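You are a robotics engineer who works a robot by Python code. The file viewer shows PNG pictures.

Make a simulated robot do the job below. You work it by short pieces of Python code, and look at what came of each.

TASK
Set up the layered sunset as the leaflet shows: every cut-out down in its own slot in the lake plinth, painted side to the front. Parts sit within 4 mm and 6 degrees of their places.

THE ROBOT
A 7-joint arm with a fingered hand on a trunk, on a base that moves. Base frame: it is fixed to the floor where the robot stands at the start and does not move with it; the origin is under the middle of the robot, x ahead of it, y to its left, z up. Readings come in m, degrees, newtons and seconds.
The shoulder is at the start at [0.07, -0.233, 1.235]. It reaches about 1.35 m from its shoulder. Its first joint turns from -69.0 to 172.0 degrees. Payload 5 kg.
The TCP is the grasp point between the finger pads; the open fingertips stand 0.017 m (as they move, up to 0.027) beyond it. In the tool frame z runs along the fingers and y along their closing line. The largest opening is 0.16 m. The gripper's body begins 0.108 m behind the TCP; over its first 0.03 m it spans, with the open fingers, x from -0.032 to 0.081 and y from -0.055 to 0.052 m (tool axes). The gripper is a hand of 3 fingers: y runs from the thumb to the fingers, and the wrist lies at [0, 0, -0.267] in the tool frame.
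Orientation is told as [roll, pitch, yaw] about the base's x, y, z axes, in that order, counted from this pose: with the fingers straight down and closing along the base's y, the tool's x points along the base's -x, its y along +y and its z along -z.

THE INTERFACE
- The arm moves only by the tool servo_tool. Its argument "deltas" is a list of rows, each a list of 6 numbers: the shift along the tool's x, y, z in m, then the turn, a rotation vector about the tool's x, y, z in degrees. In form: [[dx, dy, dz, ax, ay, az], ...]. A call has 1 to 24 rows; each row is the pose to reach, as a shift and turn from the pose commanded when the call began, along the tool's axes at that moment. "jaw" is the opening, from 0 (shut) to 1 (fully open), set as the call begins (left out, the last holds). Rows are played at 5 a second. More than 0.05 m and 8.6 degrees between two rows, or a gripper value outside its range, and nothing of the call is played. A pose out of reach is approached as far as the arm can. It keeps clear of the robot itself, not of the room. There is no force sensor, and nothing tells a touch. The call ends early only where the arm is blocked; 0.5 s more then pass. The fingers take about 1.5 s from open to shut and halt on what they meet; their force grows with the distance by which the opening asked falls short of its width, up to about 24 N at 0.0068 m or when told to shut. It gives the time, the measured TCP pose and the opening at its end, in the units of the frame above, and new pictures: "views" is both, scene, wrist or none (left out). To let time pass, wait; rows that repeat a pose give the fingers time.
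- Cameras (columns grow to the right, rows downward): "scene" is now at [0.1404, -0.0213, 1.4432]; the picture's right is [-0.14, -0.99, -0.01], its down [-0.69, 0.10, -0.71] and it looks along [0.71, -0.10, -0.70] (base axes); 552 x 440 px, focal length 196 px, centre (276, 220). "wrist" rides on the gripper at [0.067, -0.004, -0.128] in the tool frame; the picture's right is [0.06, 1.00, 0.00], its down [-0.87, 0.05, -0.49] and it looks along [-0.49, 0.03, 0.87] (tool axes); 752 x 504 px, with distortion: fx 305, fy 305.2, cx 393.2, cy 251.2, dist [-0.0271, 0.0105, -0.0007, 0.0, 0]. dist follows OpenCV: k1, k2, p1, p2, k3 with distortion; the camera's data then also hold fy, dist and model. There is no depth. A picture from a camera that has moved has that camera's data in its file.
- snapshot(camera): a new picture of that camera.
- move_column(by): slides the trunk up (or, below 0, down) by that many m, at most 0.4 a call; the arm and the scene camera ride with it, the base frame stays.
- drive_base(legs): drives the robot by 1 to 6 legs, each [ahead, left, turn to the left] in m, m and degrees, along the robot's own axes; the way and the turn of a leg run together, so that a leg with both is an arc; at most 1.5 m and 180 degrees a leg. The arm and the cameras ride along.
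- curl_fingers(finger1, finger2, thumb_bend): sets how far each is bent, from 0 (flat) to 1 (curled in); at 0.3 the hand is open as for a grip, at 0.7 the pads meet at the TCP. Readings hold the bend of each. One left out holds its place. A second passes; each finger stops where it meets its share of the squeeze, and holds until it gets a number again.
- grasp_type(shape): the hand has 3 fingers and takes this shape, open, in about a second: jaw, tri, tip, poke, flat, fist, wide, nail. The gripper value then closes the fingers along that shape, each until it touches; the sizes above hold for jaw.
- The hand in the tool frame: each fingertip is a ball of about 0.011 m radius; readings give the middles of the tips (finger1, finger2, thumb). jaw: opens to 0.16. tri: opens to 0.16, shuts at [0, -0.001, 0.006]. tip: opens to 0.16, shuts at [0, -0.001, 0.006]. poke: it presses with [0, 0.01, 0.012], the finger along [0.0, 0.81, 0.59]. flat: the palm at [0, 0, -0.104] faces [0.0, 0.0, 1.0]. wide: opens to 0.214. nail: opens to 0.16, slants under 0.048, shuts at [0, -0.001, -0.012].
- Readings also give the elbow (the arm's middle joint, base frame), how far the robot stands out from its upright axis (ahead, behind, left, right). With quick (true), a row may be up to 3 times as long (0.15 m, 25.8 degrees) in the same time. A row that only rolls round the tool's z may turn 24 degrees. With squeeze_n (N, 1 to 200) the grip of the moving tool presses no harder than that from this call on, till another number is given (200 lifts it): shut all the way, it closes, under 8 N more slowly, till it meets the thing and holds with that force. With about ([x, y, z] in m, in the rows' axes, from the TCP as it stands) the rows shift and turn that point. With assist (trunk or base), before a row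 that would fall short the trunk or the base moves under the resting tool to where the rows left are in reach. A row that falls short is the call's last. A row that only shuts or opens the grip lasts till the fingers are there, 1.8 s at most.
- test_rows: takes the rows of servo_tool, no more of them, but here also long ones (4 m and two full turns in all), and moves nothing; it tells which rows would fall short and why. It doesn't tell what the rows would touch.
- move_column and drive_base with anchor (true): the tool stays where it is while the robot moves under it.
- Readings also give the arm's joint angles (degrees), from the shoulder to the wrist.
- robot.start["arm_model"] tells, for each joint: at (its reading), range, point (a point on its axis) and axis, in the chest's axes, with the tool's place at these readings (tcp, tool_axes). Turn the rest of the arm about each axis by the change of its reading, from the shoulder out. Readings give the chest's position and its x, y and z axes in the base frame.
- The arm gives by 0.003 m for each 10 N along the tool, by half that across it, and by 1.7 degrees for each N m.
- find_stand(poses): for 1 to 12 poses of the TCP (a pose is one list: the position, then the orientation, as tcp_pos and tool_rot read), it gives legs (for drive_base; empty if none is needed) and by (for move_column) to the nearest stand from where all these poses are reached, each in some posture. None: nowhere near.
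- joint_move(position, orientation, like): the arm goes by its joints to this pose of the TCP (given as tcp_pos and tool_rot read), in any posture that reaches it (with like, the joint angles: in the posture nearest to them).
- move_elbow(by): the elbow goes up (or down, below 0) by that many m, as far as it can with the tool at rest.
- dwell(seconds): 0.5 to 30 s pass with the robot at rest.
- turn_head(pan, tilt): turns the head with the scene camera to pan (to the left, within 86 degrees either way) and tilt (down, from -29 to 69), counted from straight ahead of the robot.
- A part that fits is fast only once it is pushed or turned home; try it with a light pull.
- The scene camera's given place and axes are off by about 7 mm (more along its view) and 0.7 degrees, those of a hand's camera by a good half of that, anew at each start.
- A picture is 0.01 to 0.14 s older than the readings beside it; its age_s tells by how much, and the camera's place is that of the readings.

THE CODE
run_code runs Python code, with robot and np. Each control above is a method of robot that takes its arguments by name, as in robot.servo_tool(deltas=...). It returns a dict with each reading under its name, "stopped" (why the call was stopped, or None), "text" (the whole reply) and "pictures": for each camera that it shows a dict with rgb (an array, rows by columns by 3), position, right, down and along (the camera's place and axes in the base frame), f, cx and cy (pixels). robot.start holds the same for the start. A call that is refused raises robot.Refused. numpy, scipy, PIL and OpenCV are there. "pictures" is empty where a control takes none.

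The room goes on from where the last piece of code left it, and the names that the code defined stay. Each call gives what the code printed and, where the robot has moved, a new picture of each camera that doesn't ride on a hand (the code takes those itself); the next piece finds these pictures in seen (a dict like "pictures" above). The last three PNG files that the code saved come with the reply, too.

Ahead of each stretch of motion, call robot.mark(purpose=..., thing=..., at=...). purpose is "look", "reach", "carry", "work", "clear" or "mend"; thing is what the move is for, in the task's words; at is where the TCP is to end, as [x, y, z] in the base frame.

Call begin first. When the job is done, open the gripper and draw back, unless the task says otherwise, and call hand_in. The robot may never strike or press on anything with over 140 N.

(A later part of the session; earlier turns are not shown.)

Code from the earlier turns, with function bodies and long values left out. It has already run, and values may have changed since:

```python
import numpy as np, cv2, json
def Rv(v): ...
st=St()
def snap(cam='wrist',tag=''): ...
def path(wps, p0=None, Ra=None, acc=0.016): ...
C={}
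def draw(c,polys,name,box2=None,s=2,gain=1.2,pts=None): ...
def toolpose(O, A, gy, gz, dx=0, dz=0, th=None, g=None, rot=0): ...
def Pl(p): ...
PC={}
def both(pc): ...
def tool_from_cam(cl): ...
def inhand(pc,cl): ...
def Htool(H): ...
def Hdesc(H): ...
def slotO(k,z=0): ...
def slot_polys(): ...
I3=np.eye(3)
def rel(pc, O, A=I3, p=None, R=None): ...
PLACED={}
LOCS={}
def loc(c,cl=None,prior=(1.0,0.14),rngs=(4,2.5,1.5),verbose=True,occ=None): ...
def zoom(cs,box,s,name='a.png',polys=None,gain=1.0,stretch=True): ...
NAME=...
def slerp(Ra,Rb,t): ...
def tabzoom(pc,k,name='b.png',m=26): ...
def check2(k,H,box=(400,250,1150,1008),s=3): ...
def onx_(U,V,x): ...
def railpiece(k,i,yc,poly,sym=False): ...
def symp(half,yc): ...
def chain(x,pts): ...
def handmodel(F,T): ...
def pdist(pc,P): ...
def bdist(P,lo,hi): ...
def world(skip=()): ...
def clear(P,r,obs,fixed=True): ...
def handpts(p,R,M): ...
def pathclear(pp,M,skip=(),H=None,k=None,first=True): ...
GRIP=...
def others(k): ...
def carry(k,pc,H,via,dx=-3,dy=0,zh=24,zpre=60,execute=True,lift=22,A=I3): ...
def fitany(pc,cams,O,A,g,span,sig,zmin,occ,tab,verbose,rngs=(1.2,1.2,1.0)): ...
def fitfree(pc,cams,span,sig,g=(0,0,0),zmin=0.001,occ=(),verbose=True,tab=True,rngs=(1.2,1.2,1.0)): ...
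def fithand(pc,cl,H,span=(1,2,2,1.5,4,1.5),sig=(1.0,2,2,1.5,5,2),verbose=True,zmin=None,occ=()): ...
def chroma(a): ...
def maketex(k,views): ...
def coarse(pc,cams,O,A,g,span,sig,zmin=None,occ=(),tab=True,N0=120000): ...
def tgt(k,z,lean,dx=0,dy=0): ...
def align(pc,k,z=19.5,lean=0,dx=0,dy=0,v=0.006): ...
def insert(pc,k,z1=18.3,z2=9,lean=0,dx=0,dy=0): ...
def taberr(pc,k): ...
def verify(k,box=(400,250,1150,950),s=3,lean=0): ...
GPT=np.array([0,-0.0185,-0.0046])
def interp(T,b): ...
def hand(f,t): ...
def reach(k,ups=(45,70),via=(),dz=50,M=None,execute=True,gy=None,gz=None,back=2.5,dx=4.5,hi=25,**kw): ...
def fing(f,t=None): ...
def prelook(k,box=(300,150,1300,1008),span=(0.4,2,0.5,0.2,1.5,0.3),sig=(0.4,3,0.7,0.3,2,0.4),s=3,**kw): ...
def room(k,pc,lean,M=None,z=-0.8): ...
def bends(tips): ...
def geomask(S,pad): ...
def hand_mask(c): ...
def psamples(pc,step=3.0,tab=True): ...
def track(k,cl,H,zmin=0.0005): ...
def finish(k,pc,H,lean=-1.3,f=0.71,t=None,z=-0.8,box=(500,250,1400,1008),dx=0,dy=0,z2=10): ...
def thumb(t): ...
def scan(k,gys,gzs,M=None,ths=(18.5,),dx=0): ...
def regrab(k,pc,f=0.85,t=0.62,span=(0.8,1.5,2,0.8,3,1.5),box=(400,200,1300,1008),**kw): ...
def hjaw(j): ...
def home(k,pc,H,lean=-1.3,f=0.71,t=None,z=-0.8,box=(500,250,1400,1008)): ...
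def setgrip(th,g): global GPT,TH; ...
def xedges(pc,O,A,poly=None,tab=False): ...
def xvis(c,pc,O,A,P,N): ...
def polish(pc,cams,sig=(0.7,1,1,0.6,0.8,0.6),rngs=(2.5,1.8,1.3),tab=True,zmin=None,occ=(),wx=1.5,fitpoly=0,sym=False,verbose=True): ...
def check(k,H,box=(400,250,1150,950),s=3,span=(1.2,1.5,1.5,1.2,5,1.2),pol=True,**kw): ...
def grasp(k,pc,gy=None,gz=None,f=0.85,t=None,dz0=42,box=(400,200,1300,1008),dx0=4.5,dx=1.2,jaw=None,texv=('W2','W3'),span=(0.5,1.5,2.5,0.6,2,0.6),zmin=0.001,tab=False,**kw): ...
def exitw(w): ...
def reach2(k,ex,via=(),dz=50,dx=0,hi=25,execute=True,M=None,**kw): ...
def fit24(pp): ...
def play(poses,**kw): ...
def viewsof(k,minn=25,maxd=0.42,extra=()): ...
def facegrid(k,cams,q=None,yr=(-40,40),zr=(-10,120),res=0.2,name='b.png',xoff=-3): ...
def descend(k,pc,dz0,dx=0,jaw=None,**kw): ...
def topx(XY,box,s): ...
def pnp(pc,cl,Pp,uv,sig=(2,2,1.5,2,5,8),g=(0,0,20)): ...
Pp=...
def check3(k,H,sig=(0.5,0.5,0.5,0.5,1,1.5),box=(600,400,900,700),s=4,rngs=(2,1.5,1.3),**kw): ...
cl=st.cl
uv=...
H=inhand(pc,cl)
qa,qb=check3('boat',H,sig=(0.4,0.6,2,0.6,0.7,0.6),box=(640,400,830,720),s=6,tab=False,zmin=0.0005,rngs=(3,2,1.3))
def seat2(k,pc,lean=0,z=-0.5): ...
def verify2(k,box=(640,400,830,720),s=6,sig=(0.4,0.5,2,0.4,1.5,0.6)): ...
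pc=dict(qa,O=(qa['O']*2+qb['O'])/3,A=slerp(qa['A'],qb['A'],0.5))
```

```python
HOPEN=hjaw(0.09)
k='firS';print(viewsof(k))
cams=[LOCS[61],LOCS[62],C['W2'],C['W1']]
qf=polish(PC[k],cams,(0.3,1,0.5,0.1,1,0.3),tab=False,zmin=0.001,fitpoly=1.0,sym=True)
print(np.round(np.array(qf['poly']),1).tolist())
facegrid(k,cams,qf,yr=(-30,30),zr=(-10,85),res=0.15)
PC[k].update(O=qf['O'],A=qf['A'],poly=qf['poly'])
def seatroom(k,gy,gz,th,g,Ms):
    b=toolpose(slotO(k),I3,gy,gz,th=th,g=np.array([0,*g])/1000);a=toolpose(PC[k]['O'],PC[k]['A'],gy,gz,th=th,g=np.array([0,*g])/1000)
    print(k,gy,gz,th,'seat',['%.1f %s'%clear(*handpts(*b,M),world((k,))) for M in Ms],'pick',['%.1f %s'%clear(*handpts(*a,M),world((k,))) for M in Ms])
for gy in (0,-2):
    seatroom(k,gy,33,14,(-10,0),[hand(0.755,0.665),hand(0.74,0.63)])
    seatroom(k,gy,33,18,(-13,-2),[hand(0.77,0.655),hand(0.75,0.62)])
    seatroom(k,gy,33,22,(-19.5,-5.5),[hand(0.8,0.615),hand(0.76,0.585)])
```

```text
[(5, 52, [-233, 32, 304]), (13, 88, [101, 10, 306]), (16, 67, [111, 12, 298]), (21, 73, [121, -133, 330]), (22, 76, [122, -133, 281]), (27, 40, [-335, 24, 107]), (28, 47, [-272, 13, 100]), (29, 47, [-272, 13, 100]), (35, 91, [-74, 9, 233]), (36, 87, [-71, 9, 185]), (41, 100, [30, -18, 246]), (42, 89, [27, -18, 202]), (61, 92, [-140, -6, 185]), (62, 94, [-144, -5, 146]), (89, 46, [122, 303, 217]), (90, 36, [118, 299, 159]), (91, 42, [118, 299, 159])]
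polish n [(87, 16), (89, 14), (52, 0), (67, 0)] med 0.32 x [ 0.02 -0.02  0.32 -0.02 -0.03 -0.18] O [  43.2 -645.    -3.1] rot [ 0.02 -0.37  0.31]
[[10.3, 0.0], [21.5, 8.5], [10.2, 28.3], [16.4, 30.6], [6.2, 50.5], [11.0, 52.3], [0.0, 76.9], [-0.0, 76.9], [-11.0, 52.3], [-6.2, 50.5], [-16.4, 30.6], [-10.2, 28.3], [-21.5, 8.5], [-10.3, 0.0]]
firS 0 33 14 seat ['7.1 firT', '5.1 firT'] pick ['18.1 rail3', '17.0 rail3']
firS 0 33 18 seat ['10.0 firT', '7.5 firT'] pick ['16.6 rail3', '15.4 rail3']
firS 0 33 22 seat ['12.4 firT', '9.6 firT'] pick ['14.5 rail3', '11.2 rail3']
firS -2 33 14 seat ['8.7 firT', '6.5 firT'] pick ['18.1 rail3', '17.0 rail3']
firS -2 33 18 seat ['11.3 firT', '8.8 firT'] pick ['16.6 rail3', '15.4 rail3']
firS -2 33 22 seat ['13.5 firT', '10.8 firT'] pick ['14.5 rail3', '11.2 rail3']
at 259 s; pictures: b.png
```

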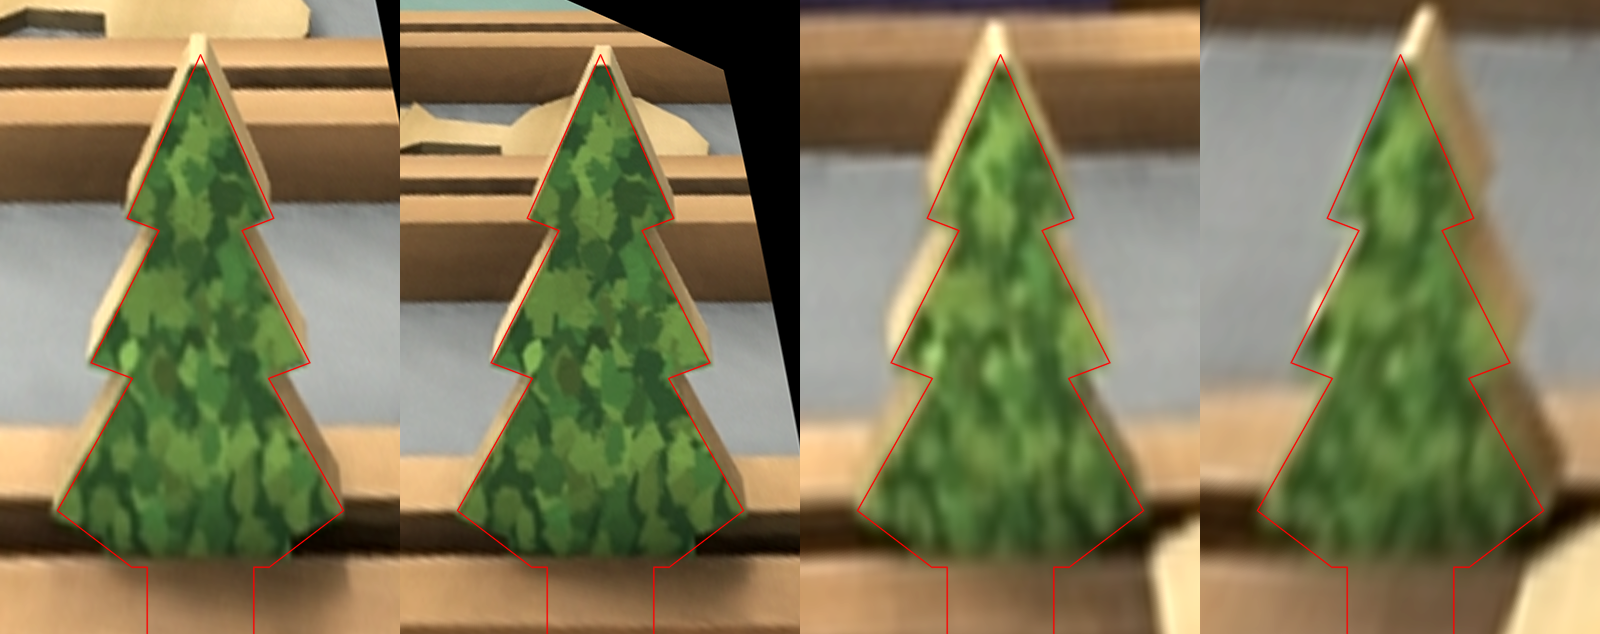

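```python
PC[k]['poly']=[(14,0),(14,3.2),(22,7.6),(10.3,28.3),(16.5,30.4),(6.3,50.2),(11,51.9),(1.1,75.5),(-1.1,75.5),(-11,51.9),(-6.3,50.2),(-16.5,30.4),(-10.3,28.3),(-22,7.6),(-14,3.2),(-14,0)]
cams=[LOCS[i] for i in (61,62,35,36,41,42,22)]
qf=polish(PC[k],cams,(0.3,1,0.5,0.1,1,0.3),tab=False,zmin=0.001,fitpoly=0.6,sym=True)
print(np.round(np.array(qf['poly']),1).tolist());PC[k].update(O=qf['O'],A=qf['A'],poly=qf['poly'])
setgrip(14,(-5.5,2.3));GRIP[k]=(0,31)
exB=[(0,0,8,0.004,0.008),(-1,0,48,0.015,0.03),(-22,-15,110,0.04,0.042)]
pp=reach2(k,exB,via=[(-35,-120,200,0.3),(25,-480,160,0.9)],dz=62,dx=-4,hi=25,execute=False)
```

```text
polish n [(92, 21), (85, 19), (92, 23), (88, 21), (79, 19), (73, 16), (73, 19)] med 0.35 x [ 0.08  0.12  0.   -0.02  0.12 -0.31] O [  43.3 -644.8   -3.1] rot [ 0.   -0.25 -0.  ]
[[14.0, 0.0], [13.6, 4.0], [22.0, 7.5], [9.8, 28.4], [16.5, 30.2], [5.9, 50.4], [11.0, 51.9], [1.2, 74.7], [-1.2, 74.7], [-11.0, 51.9], [-5.9, 50.4], [-16.5, 30.2], [-9.8, 28.4], [-22.0, 7.5], [-13.6, 4.0], [-14.0, 0.0]]
hand  0:3boat 1:3boat 2:4boat 19:23firS 20:10firS
21 every row is in reach
fingertips at the
at 259 s; pictures: scene
```

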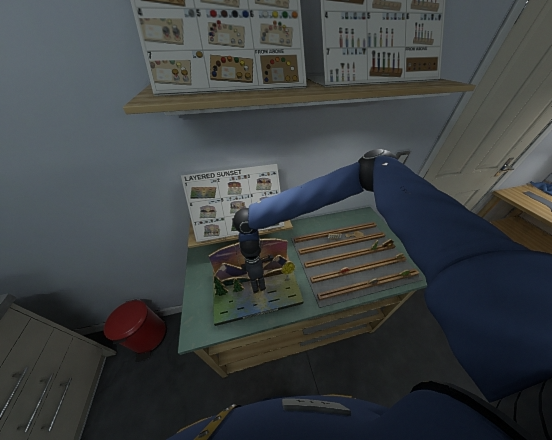

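```python
pp=reach2(k,exB,via=[(-35,-120,200,0.3),(25,-480,160,0.9)],dz=62,dx=-2,hi=25)
pc=prelook(k,span=(0.4,2,0.5,0.3,2,0.5),box=(200,150,1300,1008))
pc=polish(pc,[st.cl],(0.4,1,0.5,0.2,1,0.4),tab=False,zmin=0.001);st.pre=(st.cl,pc)
```

```text
hand  0:3boat 1:3boat 2:4boat 19:24firS 20:10firS
21 
t 263.6 p [ 0.7154 -0.4299  0.9693] err mm [-2.2  3.8 -0.4] deg [-0.01  0.34  0.3 ] w 0.0145
loc n 0 507 med 0.082 x [0.43 1.46 0.44 0.03 0.03 0.14]
fit n [62] med 0.15 inl 0.82 x [-0.12 -0.01  0.22  0.06  0.   -0.08] sd [0.21 0.35 0.64 0.23 0.22 0.35]
coarse [ 0.1  0.1 -0.1  0.   0.  -0. ] score 3.41 next 0.00 O [  43.3 -644.9   -3. ] rot [ 0.06 -0.06 -0.07]
polish n [(62, 15)] med 0.15 x [-0.07 -0.16  0.27 -0.06  0.01 -0.06] O [  43.2 -645.1   -2.7] rot [ 0.01 -0.05 -0.13]
at 264 s; pictures: scene, a.png
```

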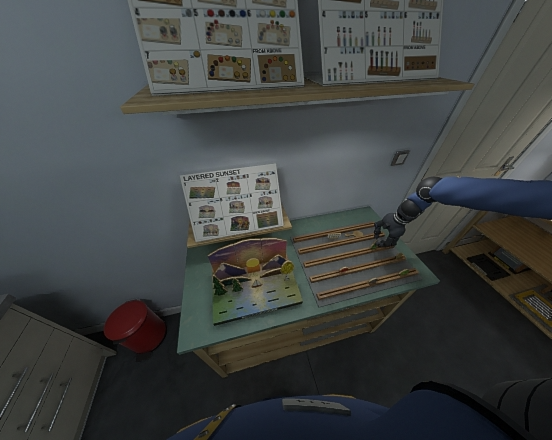

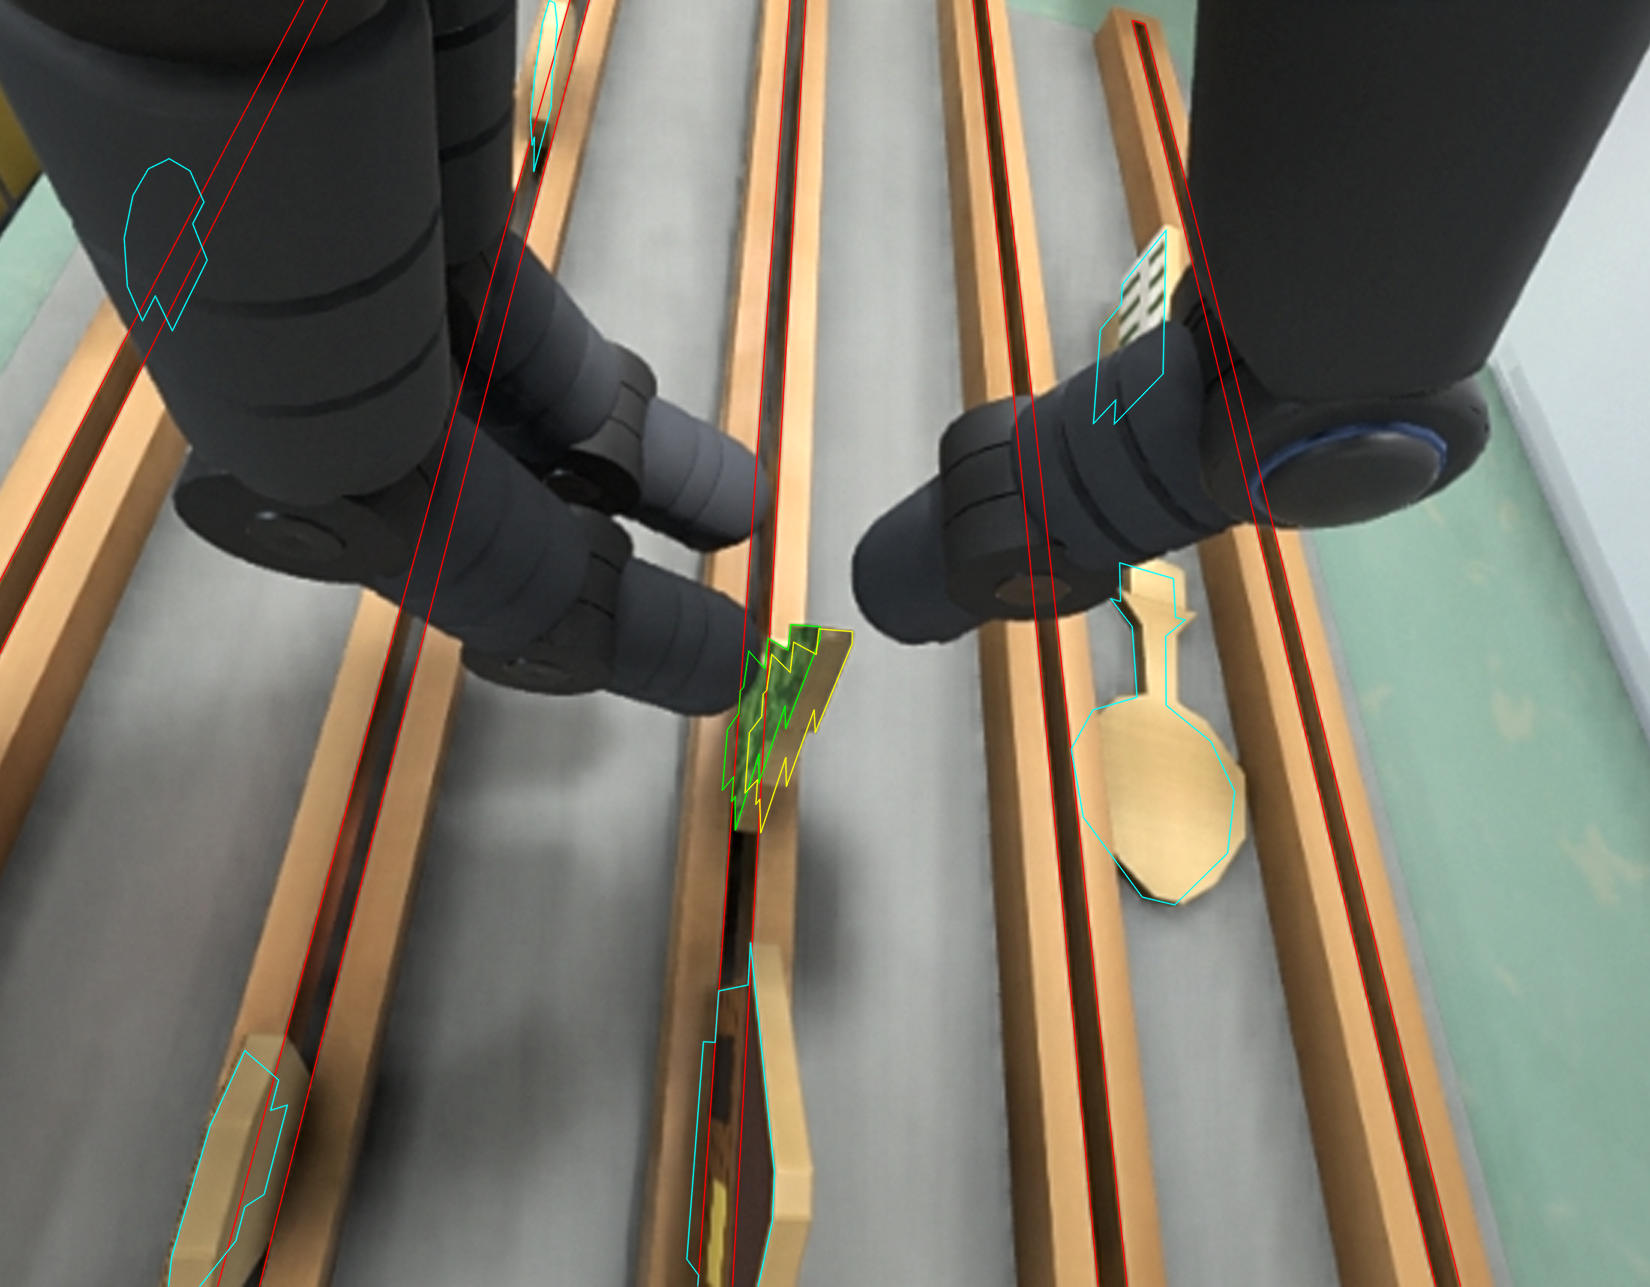

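```python
def gpt(pc,cl): O,A=Htool(inhand(pc,cl));return A.T@(GPT-O)*1000
def look(k,pc,sig=(0.4,0.7,0.4,0.2,1,0.4),**kw):
    c=snap();cl=loc(c,occ=others(k)+[pc]);st.cl=cl;kw.setdefault('zmin',0.001);kw.setdefault('tab',False)
    q=polish(pc,[cl],sig,**kw);print(Hdesc(inhand(q,cl)));return q
def pinch(k,pc,f,t,texv=(),span=(0.8,1.5,2,0.8,3,1.5),box=(400,200,1300,1008),zmin=0.001,s=3):
    pre2=(st.cl,pc);fing(f,t)
    c=snap();cl=loc(c,occ=others(k)+[pc]);st.cl=cl
    maketex(k,[st.pre,pre2]+[((C[v] if v in C else LOCS[v]),pc) for v in texv])
    q=fitfree(dict(pc,k=k,O=pc['O']+[0,0,0.0005]),[cl],span,(0.7,2,3,1,3,1),occ=others(k),zmin=zmin)
    q=polish(q,[cl],tab=False,zmin=zmin,occ=others(k))
    H=inhand(q,cl);print(Hdesc(H));draw(cl,both(q),'a.png',box,s=s);return q,H
PC[k].update(O=pc['O'],A=pc['A'])
descend(k,pc,46,dx=0.3,jaw=0.15)
pc=look(k,pc);g_=gpt(pc,st.cl)
if abs(g_[1])<1.7 and 27<g_[2]<34 and -1.5<g_[0]<3: pc,H=pinch(k,pc,0.78,0.675,texv=(61,),box=(550,350,1000,800),s=6)
else: draw(st.cl,both(pc),'a.png',(550,350,1000,800),s=6)
```

```text
offset mm [ 2.1 -3.1  1. ] deg [ 0.04 -0.35  0.  ]
t 265.3 p [ 0.7211 -0.4343  0.9077] err mm [-1.1  2.4 -1.4] deg [-0.08 -0.02  0.33] w 0.0234
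loc n 0 336 med 0.078 x [ 0.25  0.09 -0.14 -0.01 -0.    0.14]
polish n [(71, 17)] med 0.18 x [ 0.03 -1.17  0.2  -0.01 -0.03  0.09] O [  43.2 -646.2   -2.5] rot [-0.01 -0.07 -0.05]
grip point in piece [ 0.7 -1.5 29.5] piece rot in hand [ 0.07  0.23 -0.02]
bend [0.75, 0.75, 0.66] tips [[0.015, 0.0006, -0.0027], [-0.0155, 0.0013, -0.002], [-0.0001, -0.0212, 0.0065]] w 0.0129 
loc n 0 314 med 0.079 x [ 1.98  0.04  0.14 -0.03  0.02  0.15]
fit n [40] med 0.18 inl 0.9 x [-0.19 -0.46  0.37 -0.16  0.06  0.12] sd [0.44 0.87 0.98 0.86 0.44 0.53]
coarse [ 1.3 -0.4  4.  -0.9  0.7  0.5] score 3.56 next 3.13 O [  44.2 -646.9    2.6] rot [-1.3   0.86  0.66]
polish n [(46, 6)] med 0.22 x [-0.17 -0.66  0.06 -0.71  0.15  0.05] O [  44.  -647.6    2.7] rot [-2.01  1.    0.72]
grip point in piece [-2.1  0.2 23.8] piece rot in hand [-1.93  1.31  0.74]
at 267 s; pictures: scene, a.png
```

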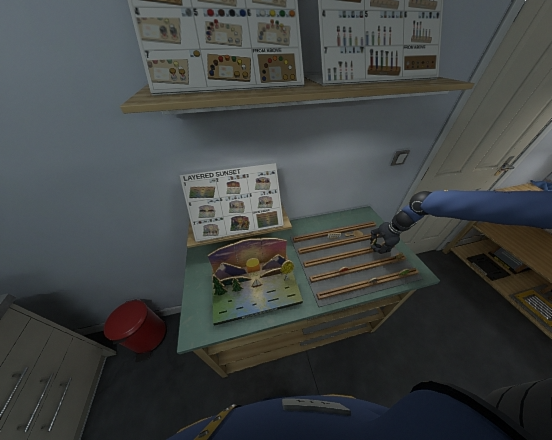

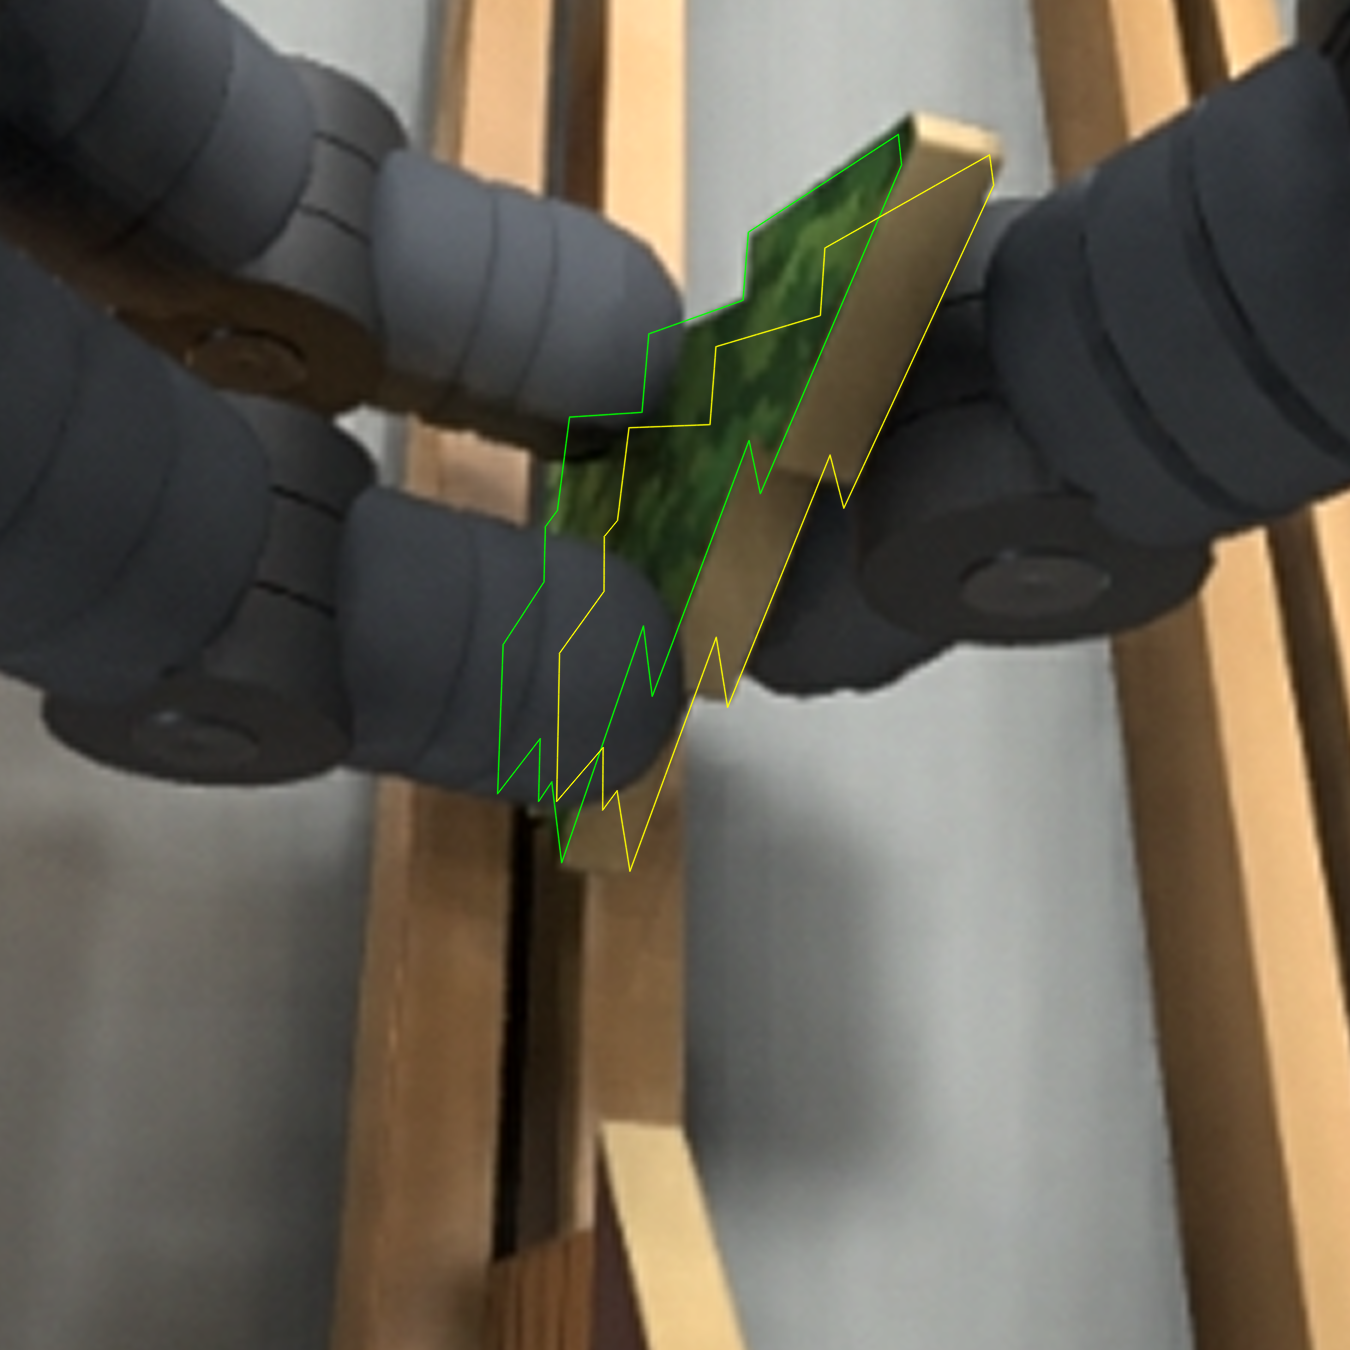

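```python
cl=st.cl
Pp=[(-3,1.2,75),(3,1.2,75),(-3,-1.2,75),(3,-1.2,75),(-3,-11,51.9),(3,-11,51.9),(3,-16.5,30.2),(-3,-22,7.5),(3,-22,7.5),(-3,11,51.9)]
uv=topx([(912,115),(995,135),(916,140),(1001,160),(768,465),(850,482),(727,700),(562,862),(630,870),(750,233)],(550,350),6)
q=pnp(pc,cl,Pp,uv,sig=(2,2,4,3,3,3),g=(0,0,30));print(Hdesc(inhand(q,cl)))
q=polish(q,[cl],(0.4,0.5,0.7,0.5,0.7,0.7),rngs=(1.5,1.3),tab=False,zmin=0.001);print(Hdesc(inhand(q,cl)))
zoom([cl,cl],(680,370,900,660),6,'a.png',polys=[[],both(q)])
pc=q;H=inhand(q,cl);HSHUT=hand(0.75,0.66)
viaS=[(40,-630,58,0.1),(-108,-330,62,0.8),(-112,40,58,1)]
pp=carry(k,pc,H,via=viaS,lift=20,dx=0,dy=0,zpre=46,execute=False)
```

```text
pnp [ 1.38  2.21 -3.63 -4.16  2.06 -0.25] res [ 0.3  0.5  0.   0.1  0.2  0.1  0.1 -0.2 -0.5 -0.8 -0.  -0.6 -0.5  0.8
  0.2  0.   0.5 -0.2 -0.2  0.2] O [  44.3 -647.6   -0.8] rot [-6.19  3.03  0.46]
grip point in piece [-3.4 -1.8 27.1] piece rot in hand [-6.1   3.34  0.5 ]
polish n [(46, 11)] med 0.23 x [-0.12 -0.37  0.43 -0.23  0.07 -0.35] O [  44.2 -648.    -0.3] rot [-6.42  3.07  0.12]
grip point in piece [-3.3 -1.6 26.7] piece rot in hand [-6.34  3.39  0.16]
hand  0:20cabin 1:23cabin 22:23firM 23:20firT 24:16firM
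piece 0:-3rail3 1:-3rail3 2:1rail3 3:13rail3 8:13bushR 9:12bushR 23:16plinth 24:4plinth
25
every row is in reach
fingertips at the last pose, as now bent (base frame): [[0.535, 0.297, 0.929], [0.532, 0.327, 0.932], [0.557, 0.315, 0.929]]
at 267 s; pictures: scene, a.png
```

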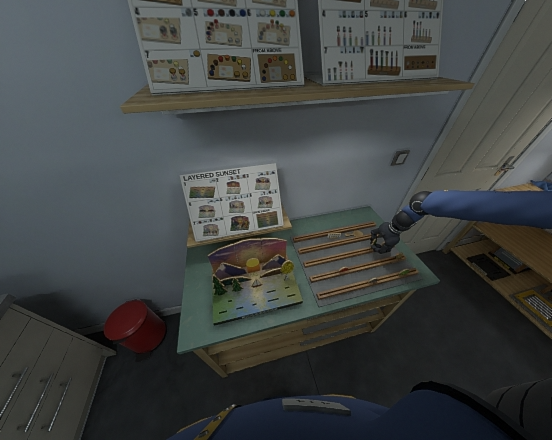

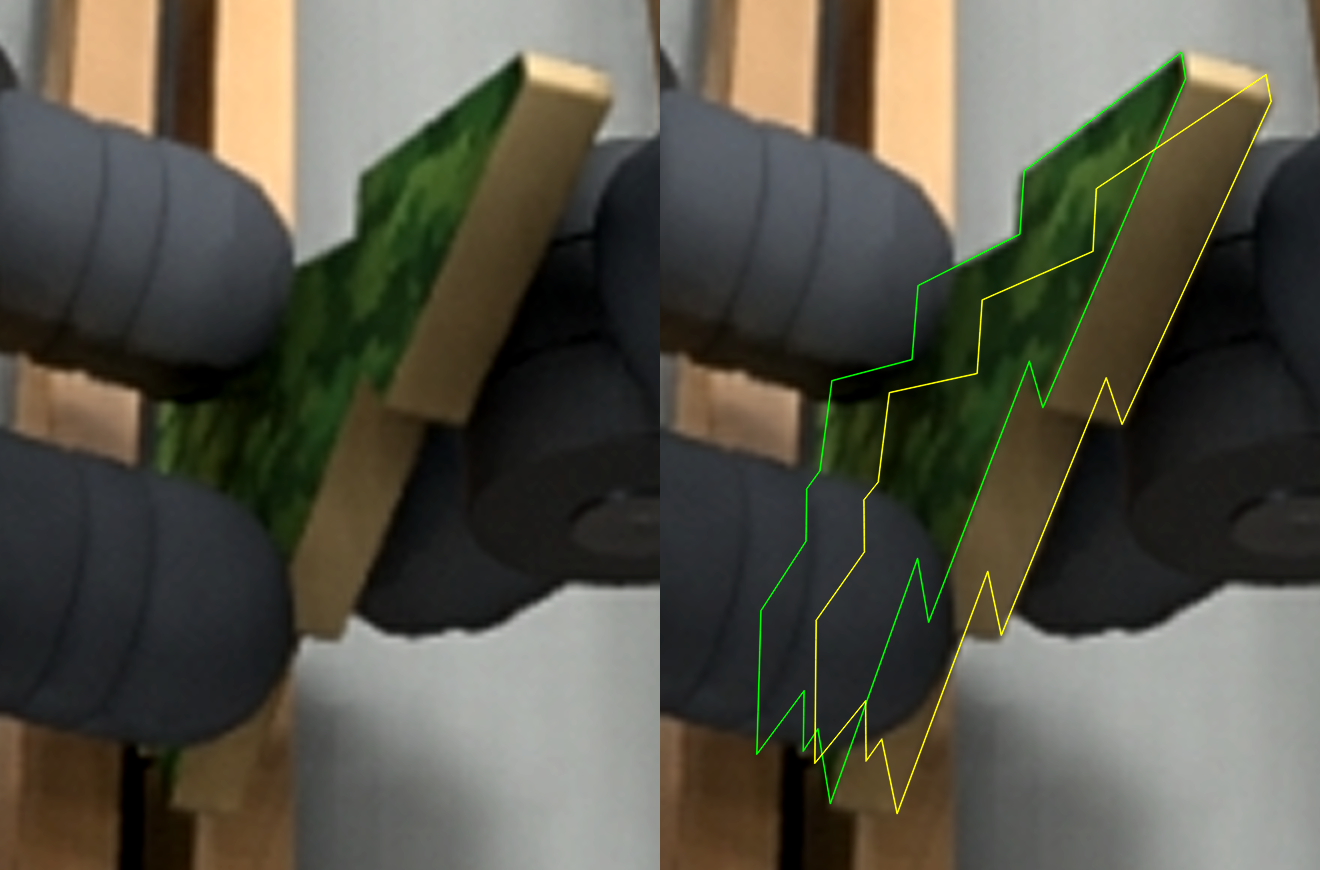

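```python
viaS=[(40,-630,66,0.1),(-108,-330,70,0.8),(-112,40,58,1)]
pp=carry(k,pc,H,via=viaS,lift=20,dx=0,dy=0,zpre=46)
qa,qb=check3(k,H,sig=(0.8,1,1,1.5,2.5,1.5),box=(660,370,890,690),s=5,tab=False,rngs=(3,2,1.5,1.3))
print(st.last['bend'],st.last['fingertips'])
```

```text
hand  0:20cabin 1:23cabin 23:23firM 24:20firT 25:16firM
piece 0:-3rail3 1:-3rail3 2:1rail3 3:12rail3 9:19bushR 10:25bushR 24:16plinth 25:4plinth
26
t 271.8 p [0.5358 0.311  0.9251] err mm [-0.   0.3 -4.7] deg [-0.01 -0.02  0.27] w 0.0126
loc n 24 0 med 0.157 x [-0.15 -0.96  0.57  0.02 -0.01 -0.06]
by grip O [-60.1 116.2  18.3] rot [-0.25  0.07  0.16]
tab corner errors [-0.1  0.1  2.3] [-0.1  0.1  2.4]
polish n [(27, 5)] med 0.13 x [ 1.04  1.01 -0.35  1.1  -0.71 -3.75] O [-59.  117.2  18. ] rot [ 0.85 -0.65 -3.59]
grip point in piece [-3.8 -2.4 27.2] piece rot in hand [-5.34  2.47 -3.58]
tab corner errors [1.7 1.4 2.1] [0.7 1.5 1.9]
[0.76, 0.76, 0.66] [[0.0151, -0.0018, -0.0038], [-0.0145, -0.0007, -0.0053], [0.0007, -0.0228, 0.0058]]
at 272 s; pictures: scene, a.png
```

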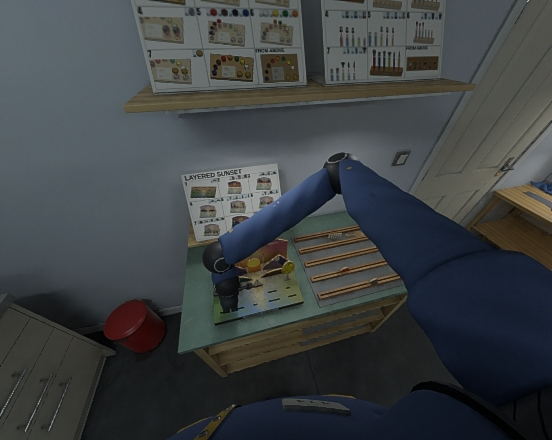

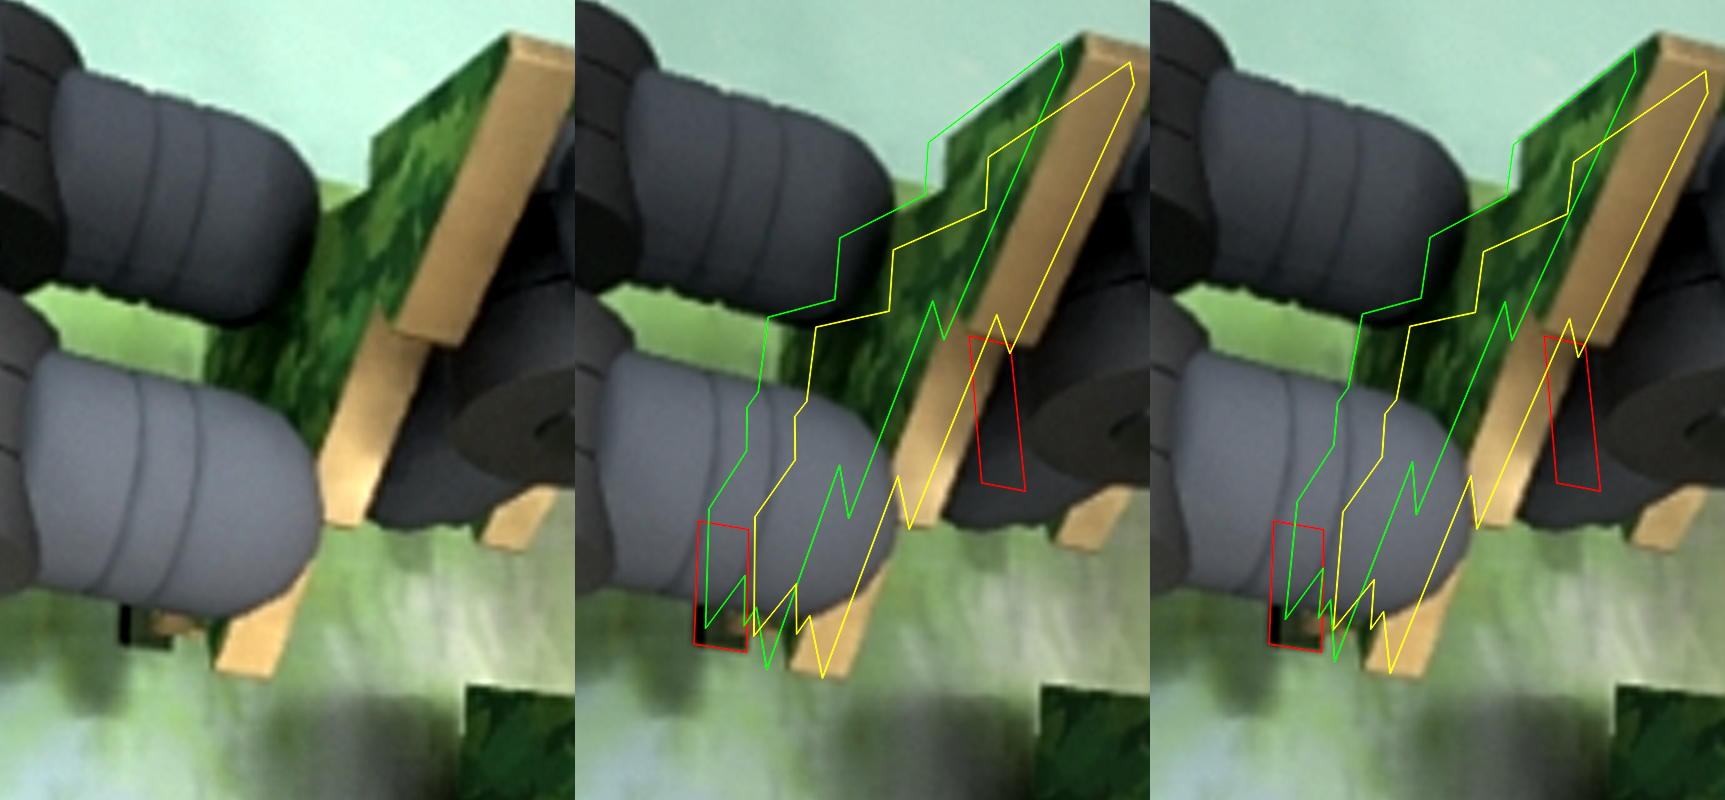

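```python
cl=st.cl
Pp=[(-3,1.2,75),(-3,-1.2,75),(-3,-11,51.9),(3,-11,51.9),(3,-16.5,30.2),(-3,-22,7.5),(3,-22,7.5),(-3,11,51.9),(-3,-8,-14.6)]
uv=topx([(511,33),(513,55),(392,330),(459,346),(361,526),(215,667),(271,677),(373,137),(155,632)],(660,370),5)
q=pnp(qa,cl,Pp,uv,sig=(3,1,1,2,3,3),g=(0,0,30));print(Hdesc(inhand(q,cl)));taberr(q,k)
q2=polish(q,[cl],(0.4,0.5,0.5,0.5,0.7,0.7),rngs=(1.5,1.3),tab=True);print(Hdesc(inhand(q2,cl)));taberr(q2,k)
zoom([cl,cl,cl],(690,370,920,690),5,'a.png',polys=[[],slot_polys()+both(q),slot_polys()+both(q2)])
```

```text
pnp [ 2.29  0.45  0.45 -0.84 -0.53 -0.25] res [ 0.4  0.2  0.   0.3 -0.3 -0.5 -0.1 -0.   0.5  0.2 -0.3 -0.2 -0.2  0.1
 -0.4 -0.4  0.4  0.2] O [-57.5 116.2  18.8] rot [-1.09 -0.46 -0.09]
grip point in piece [-5.6 -2.  26.3] piece rot in hand [-7.18  2.84 -0.04]
tab corner errors [ 2.7 -0.1  2.6] [ 2.6 -0.1  2.9]
polish n [(48, 13)] med 0.19 x [-0.3  -0.12  0.42  0.2  -0.1   0.46] O [-57.8 116.1  19.2] rot [-0.89 -0.56  0.37]
grip point in piece [-5.2 -1.8 25.9] piece rot in hand [-6.97  2.77  0.42]
tab corner errors [ 2.3 -0.1  3.1] [ 2.4 -0.1  3.3]
at 272 s; pictures: a.png
```

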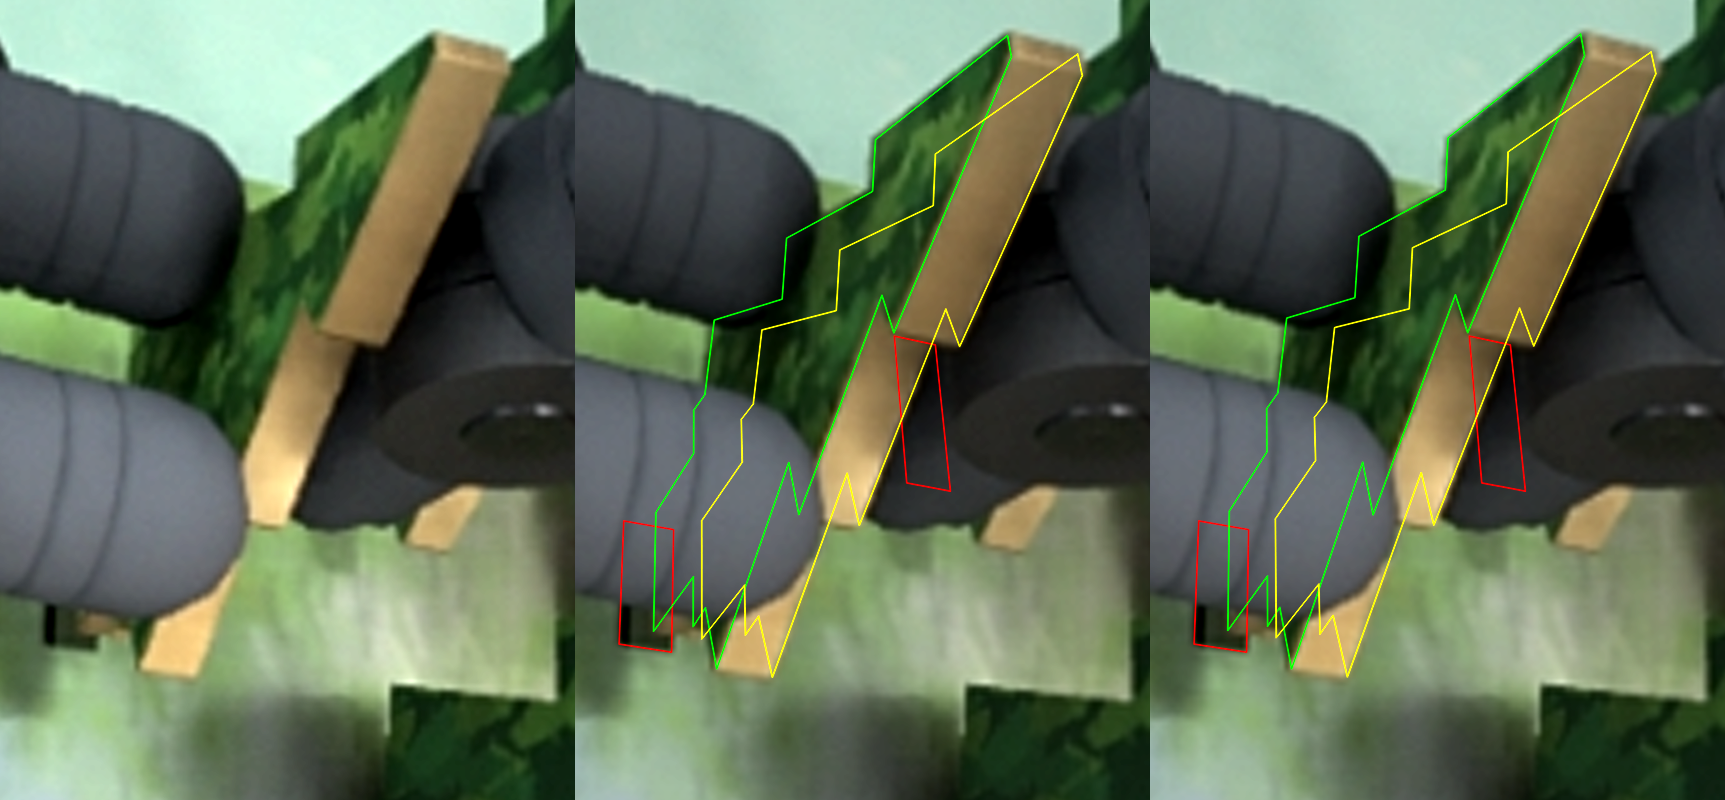

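```python
pc=dict(q,O=(q['O']+q2['O'])/2,A=slerp(q['A'],q2['A'],0.5));H=inhand(pc,cl)
insert(pc,k,z1=18.8,z2=9.5,lean=-0.3)
qa,qb=check3(k,H,sig=(0.5,0.7,2,0.8,1,0.7),box=(690,370,920,690),s=5,tab=False,zmin=0.0005,rngs=(3,2,1.3))
```

```text
t 273.2 p [0.533  0.3104 0.9187] err mm [-0.6  0.6 -1.6] deg [ 0.01 -0.08  0.03] w 0.0126
loc n 19 0 med 0.162 x [-0.39 -0.64  1.1   0.03 -0.03 -0.02]
by grip O [-60.  117.1  13. ] rot [ 0.15 -0.32 -0.24]
tab corner errors [ 0.1  1.1 -3. ] [ 0.   1.1 -3. ]
polish n [(47, 13)] med 0.2 x [-0.16 -0.17  0.85  0.4  -0.41  0.14] O [-60.2 116.9  13.9] rot [ 0.54 -0.73 -0.1 ]
grip point in piece [-5.1 -1.5 25.3] piece rot in hand [-6.67  2.41  0.34]
tab corner errors [ 0.   1.  -2.1] [ 0.   1.  -2.2]
at 273 s; pictures: scene, a.png
```

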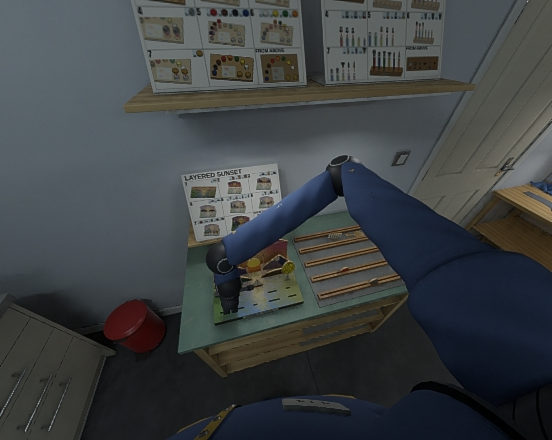

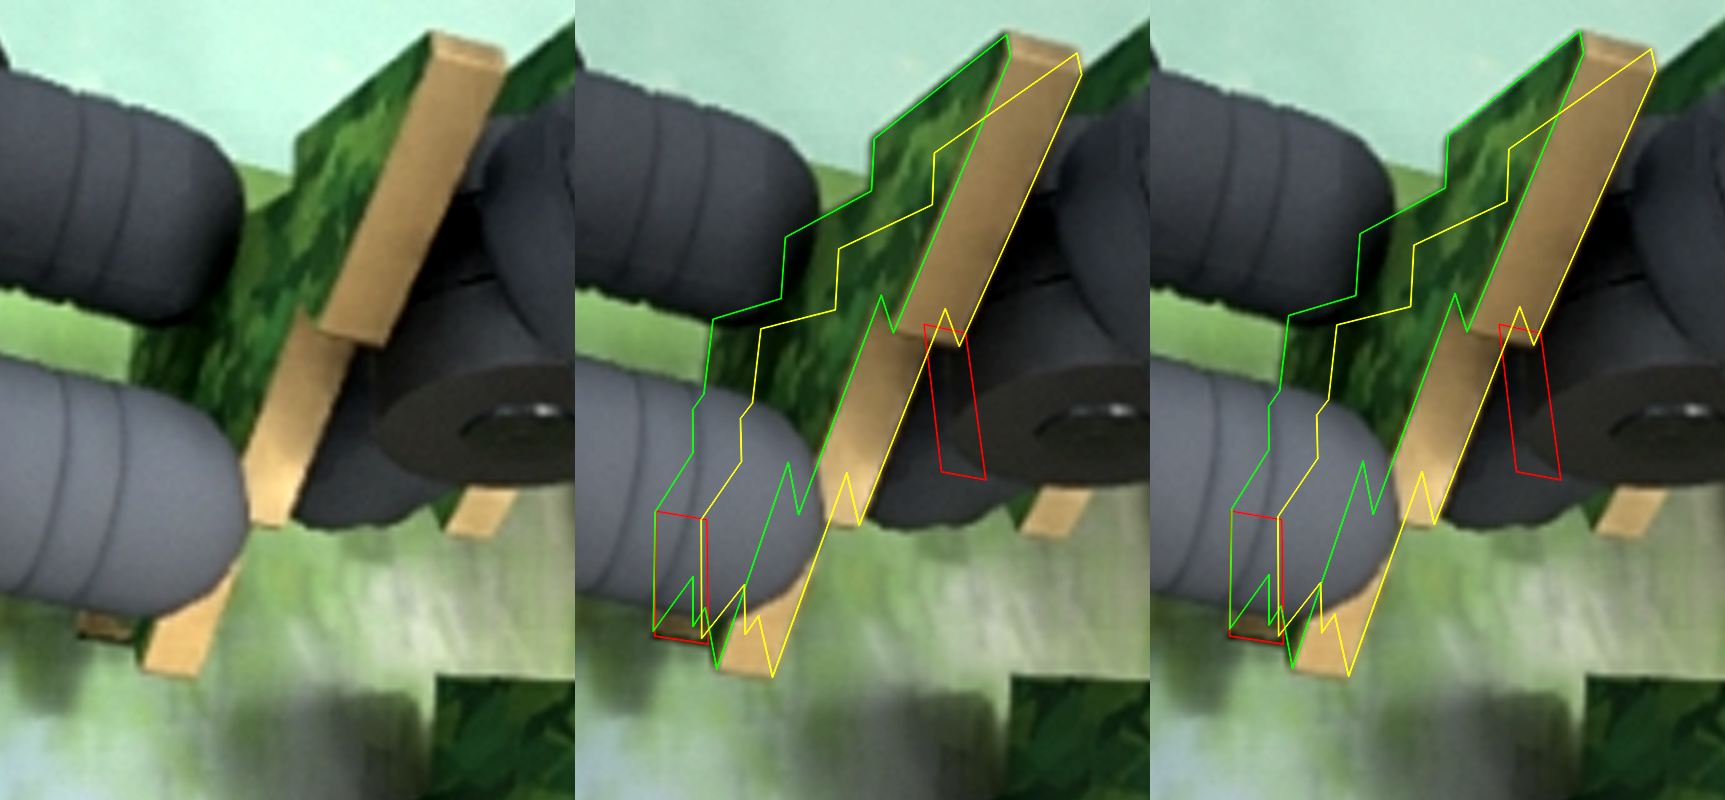

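```python
pc=dict(qa,O=(qa['O']+qb['O'])/2,A=slerp(qa['A'],qb['A'],0.5));H=inhand(pc,st.cl)
insert(pc,k,z1=12.8,z2=6,lean=-0.3,dy=0.1)
qa,qb=check3(k,H,sig=(0.5,0.7,2,0.8,1,0.7),box=(690,370,920,690),s=5,tab=False,zmin=0.0005,rngs=(3,2,1.3))
```

```text
t 274.2 p [0.5349 0.3109 0.9108] err mm [ 1.   1.8 -2.2] deg [ 0.06 -0.14 -0.11] w 0.0126
loc n 21 0 med 0.156 x [-0.08 -0.91  1.99  0.02 -0.02 -0.01]
by grip O [-59.  116.1   5.5] rot [ 0.12 -0.3  -0.05]
tab corner errors [  1.1   0.2 -10.5] [  1.1   0.1 -10.5]
polish n [(48, 13)] med 0.19 x [-0.28  0.28  0.54  1.12  0.14 -0.07] O [-59.3 116.4   6. ] rot [ 1.24 -0.16 -0.12]
grip point in piece [-5.  -1.5 25.2] piece rot in hand [-5.76  2.75  0.16]
tab corner errors [ 0.8  0.7 -9.8] [  0.7   0.7 -10.1]
at 274 s; pictures: scene, a.png
```

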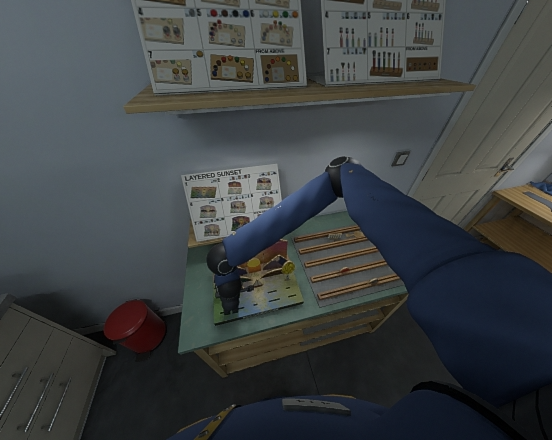

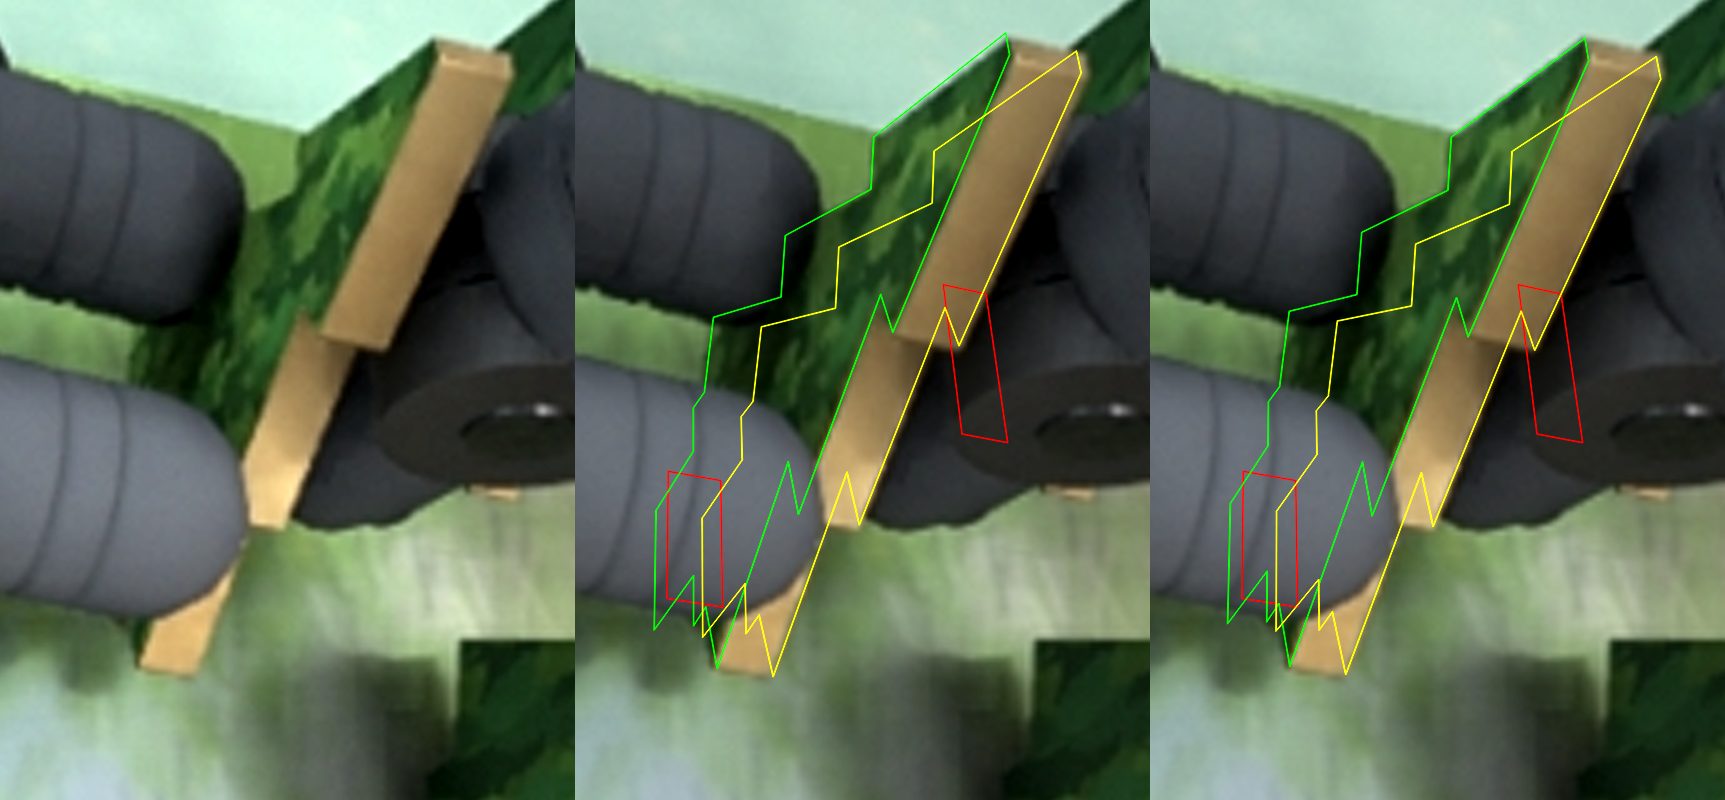

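```python
pc=dict(qa,O=(qa['O']+qb['O'])/2,A=slerp(qa['A'],qb['A'],0.5))
seat2(k,pc,lean=-0.3);fing(0.72,0.62)
q=verify2(k,box=(690,370,920,690),s=5)
print(viewsof('cabin'))
```

```text
t 275.2 p [0.5327 0.3111 0.9046] err mm [-0.7  1.9 -2.1] deg [ 0.31  0.15 -0.27] w 0.0126
bend [0.72, 0.72, 0.62] tips [[0.0153, 0.0058, 0.0027], [-0.0141, 0.0058, 0.0035], [-0.0001, -0.0282, 0.005]] w 0.023 
loc n 19 0 med 0.092 x [ 0.36 -0.41  0.83  0.01  0.01  0.  ]
polish n [(68, 15)] med 0.19 x [-0.13  0.34 -0.27  0.44 -0.2  -0.16] O [-60.1 116.3  -0.3] rot [ 0.44 -0.2  -0.16]
rel slot [-0.1  0.3 -0.3]
room (np.float64(7.453836835125925), 'firM')
[(5, 73, [-235, 116, 303]), (21, 73, [119, -48, 331]), (22, 73, [120, -48, 281]), (27, 27, [-336, 108, 105]), (28, 29, [-273, 97, 98]), (29, 33, [-273, 98, 98]), (30, 45, [-287, 92, 172]), (41, 27, [28, 67, 247]), (83, 53, [47, -73, 256]), (84, 33, [51, -79, 179]), (96, 49, [-44, 20, 221]), (97, 45, [-40, 13, 159]), (98, 43, [-42, 15, 159])]
at 276 s; pictures: scene, a.png
```

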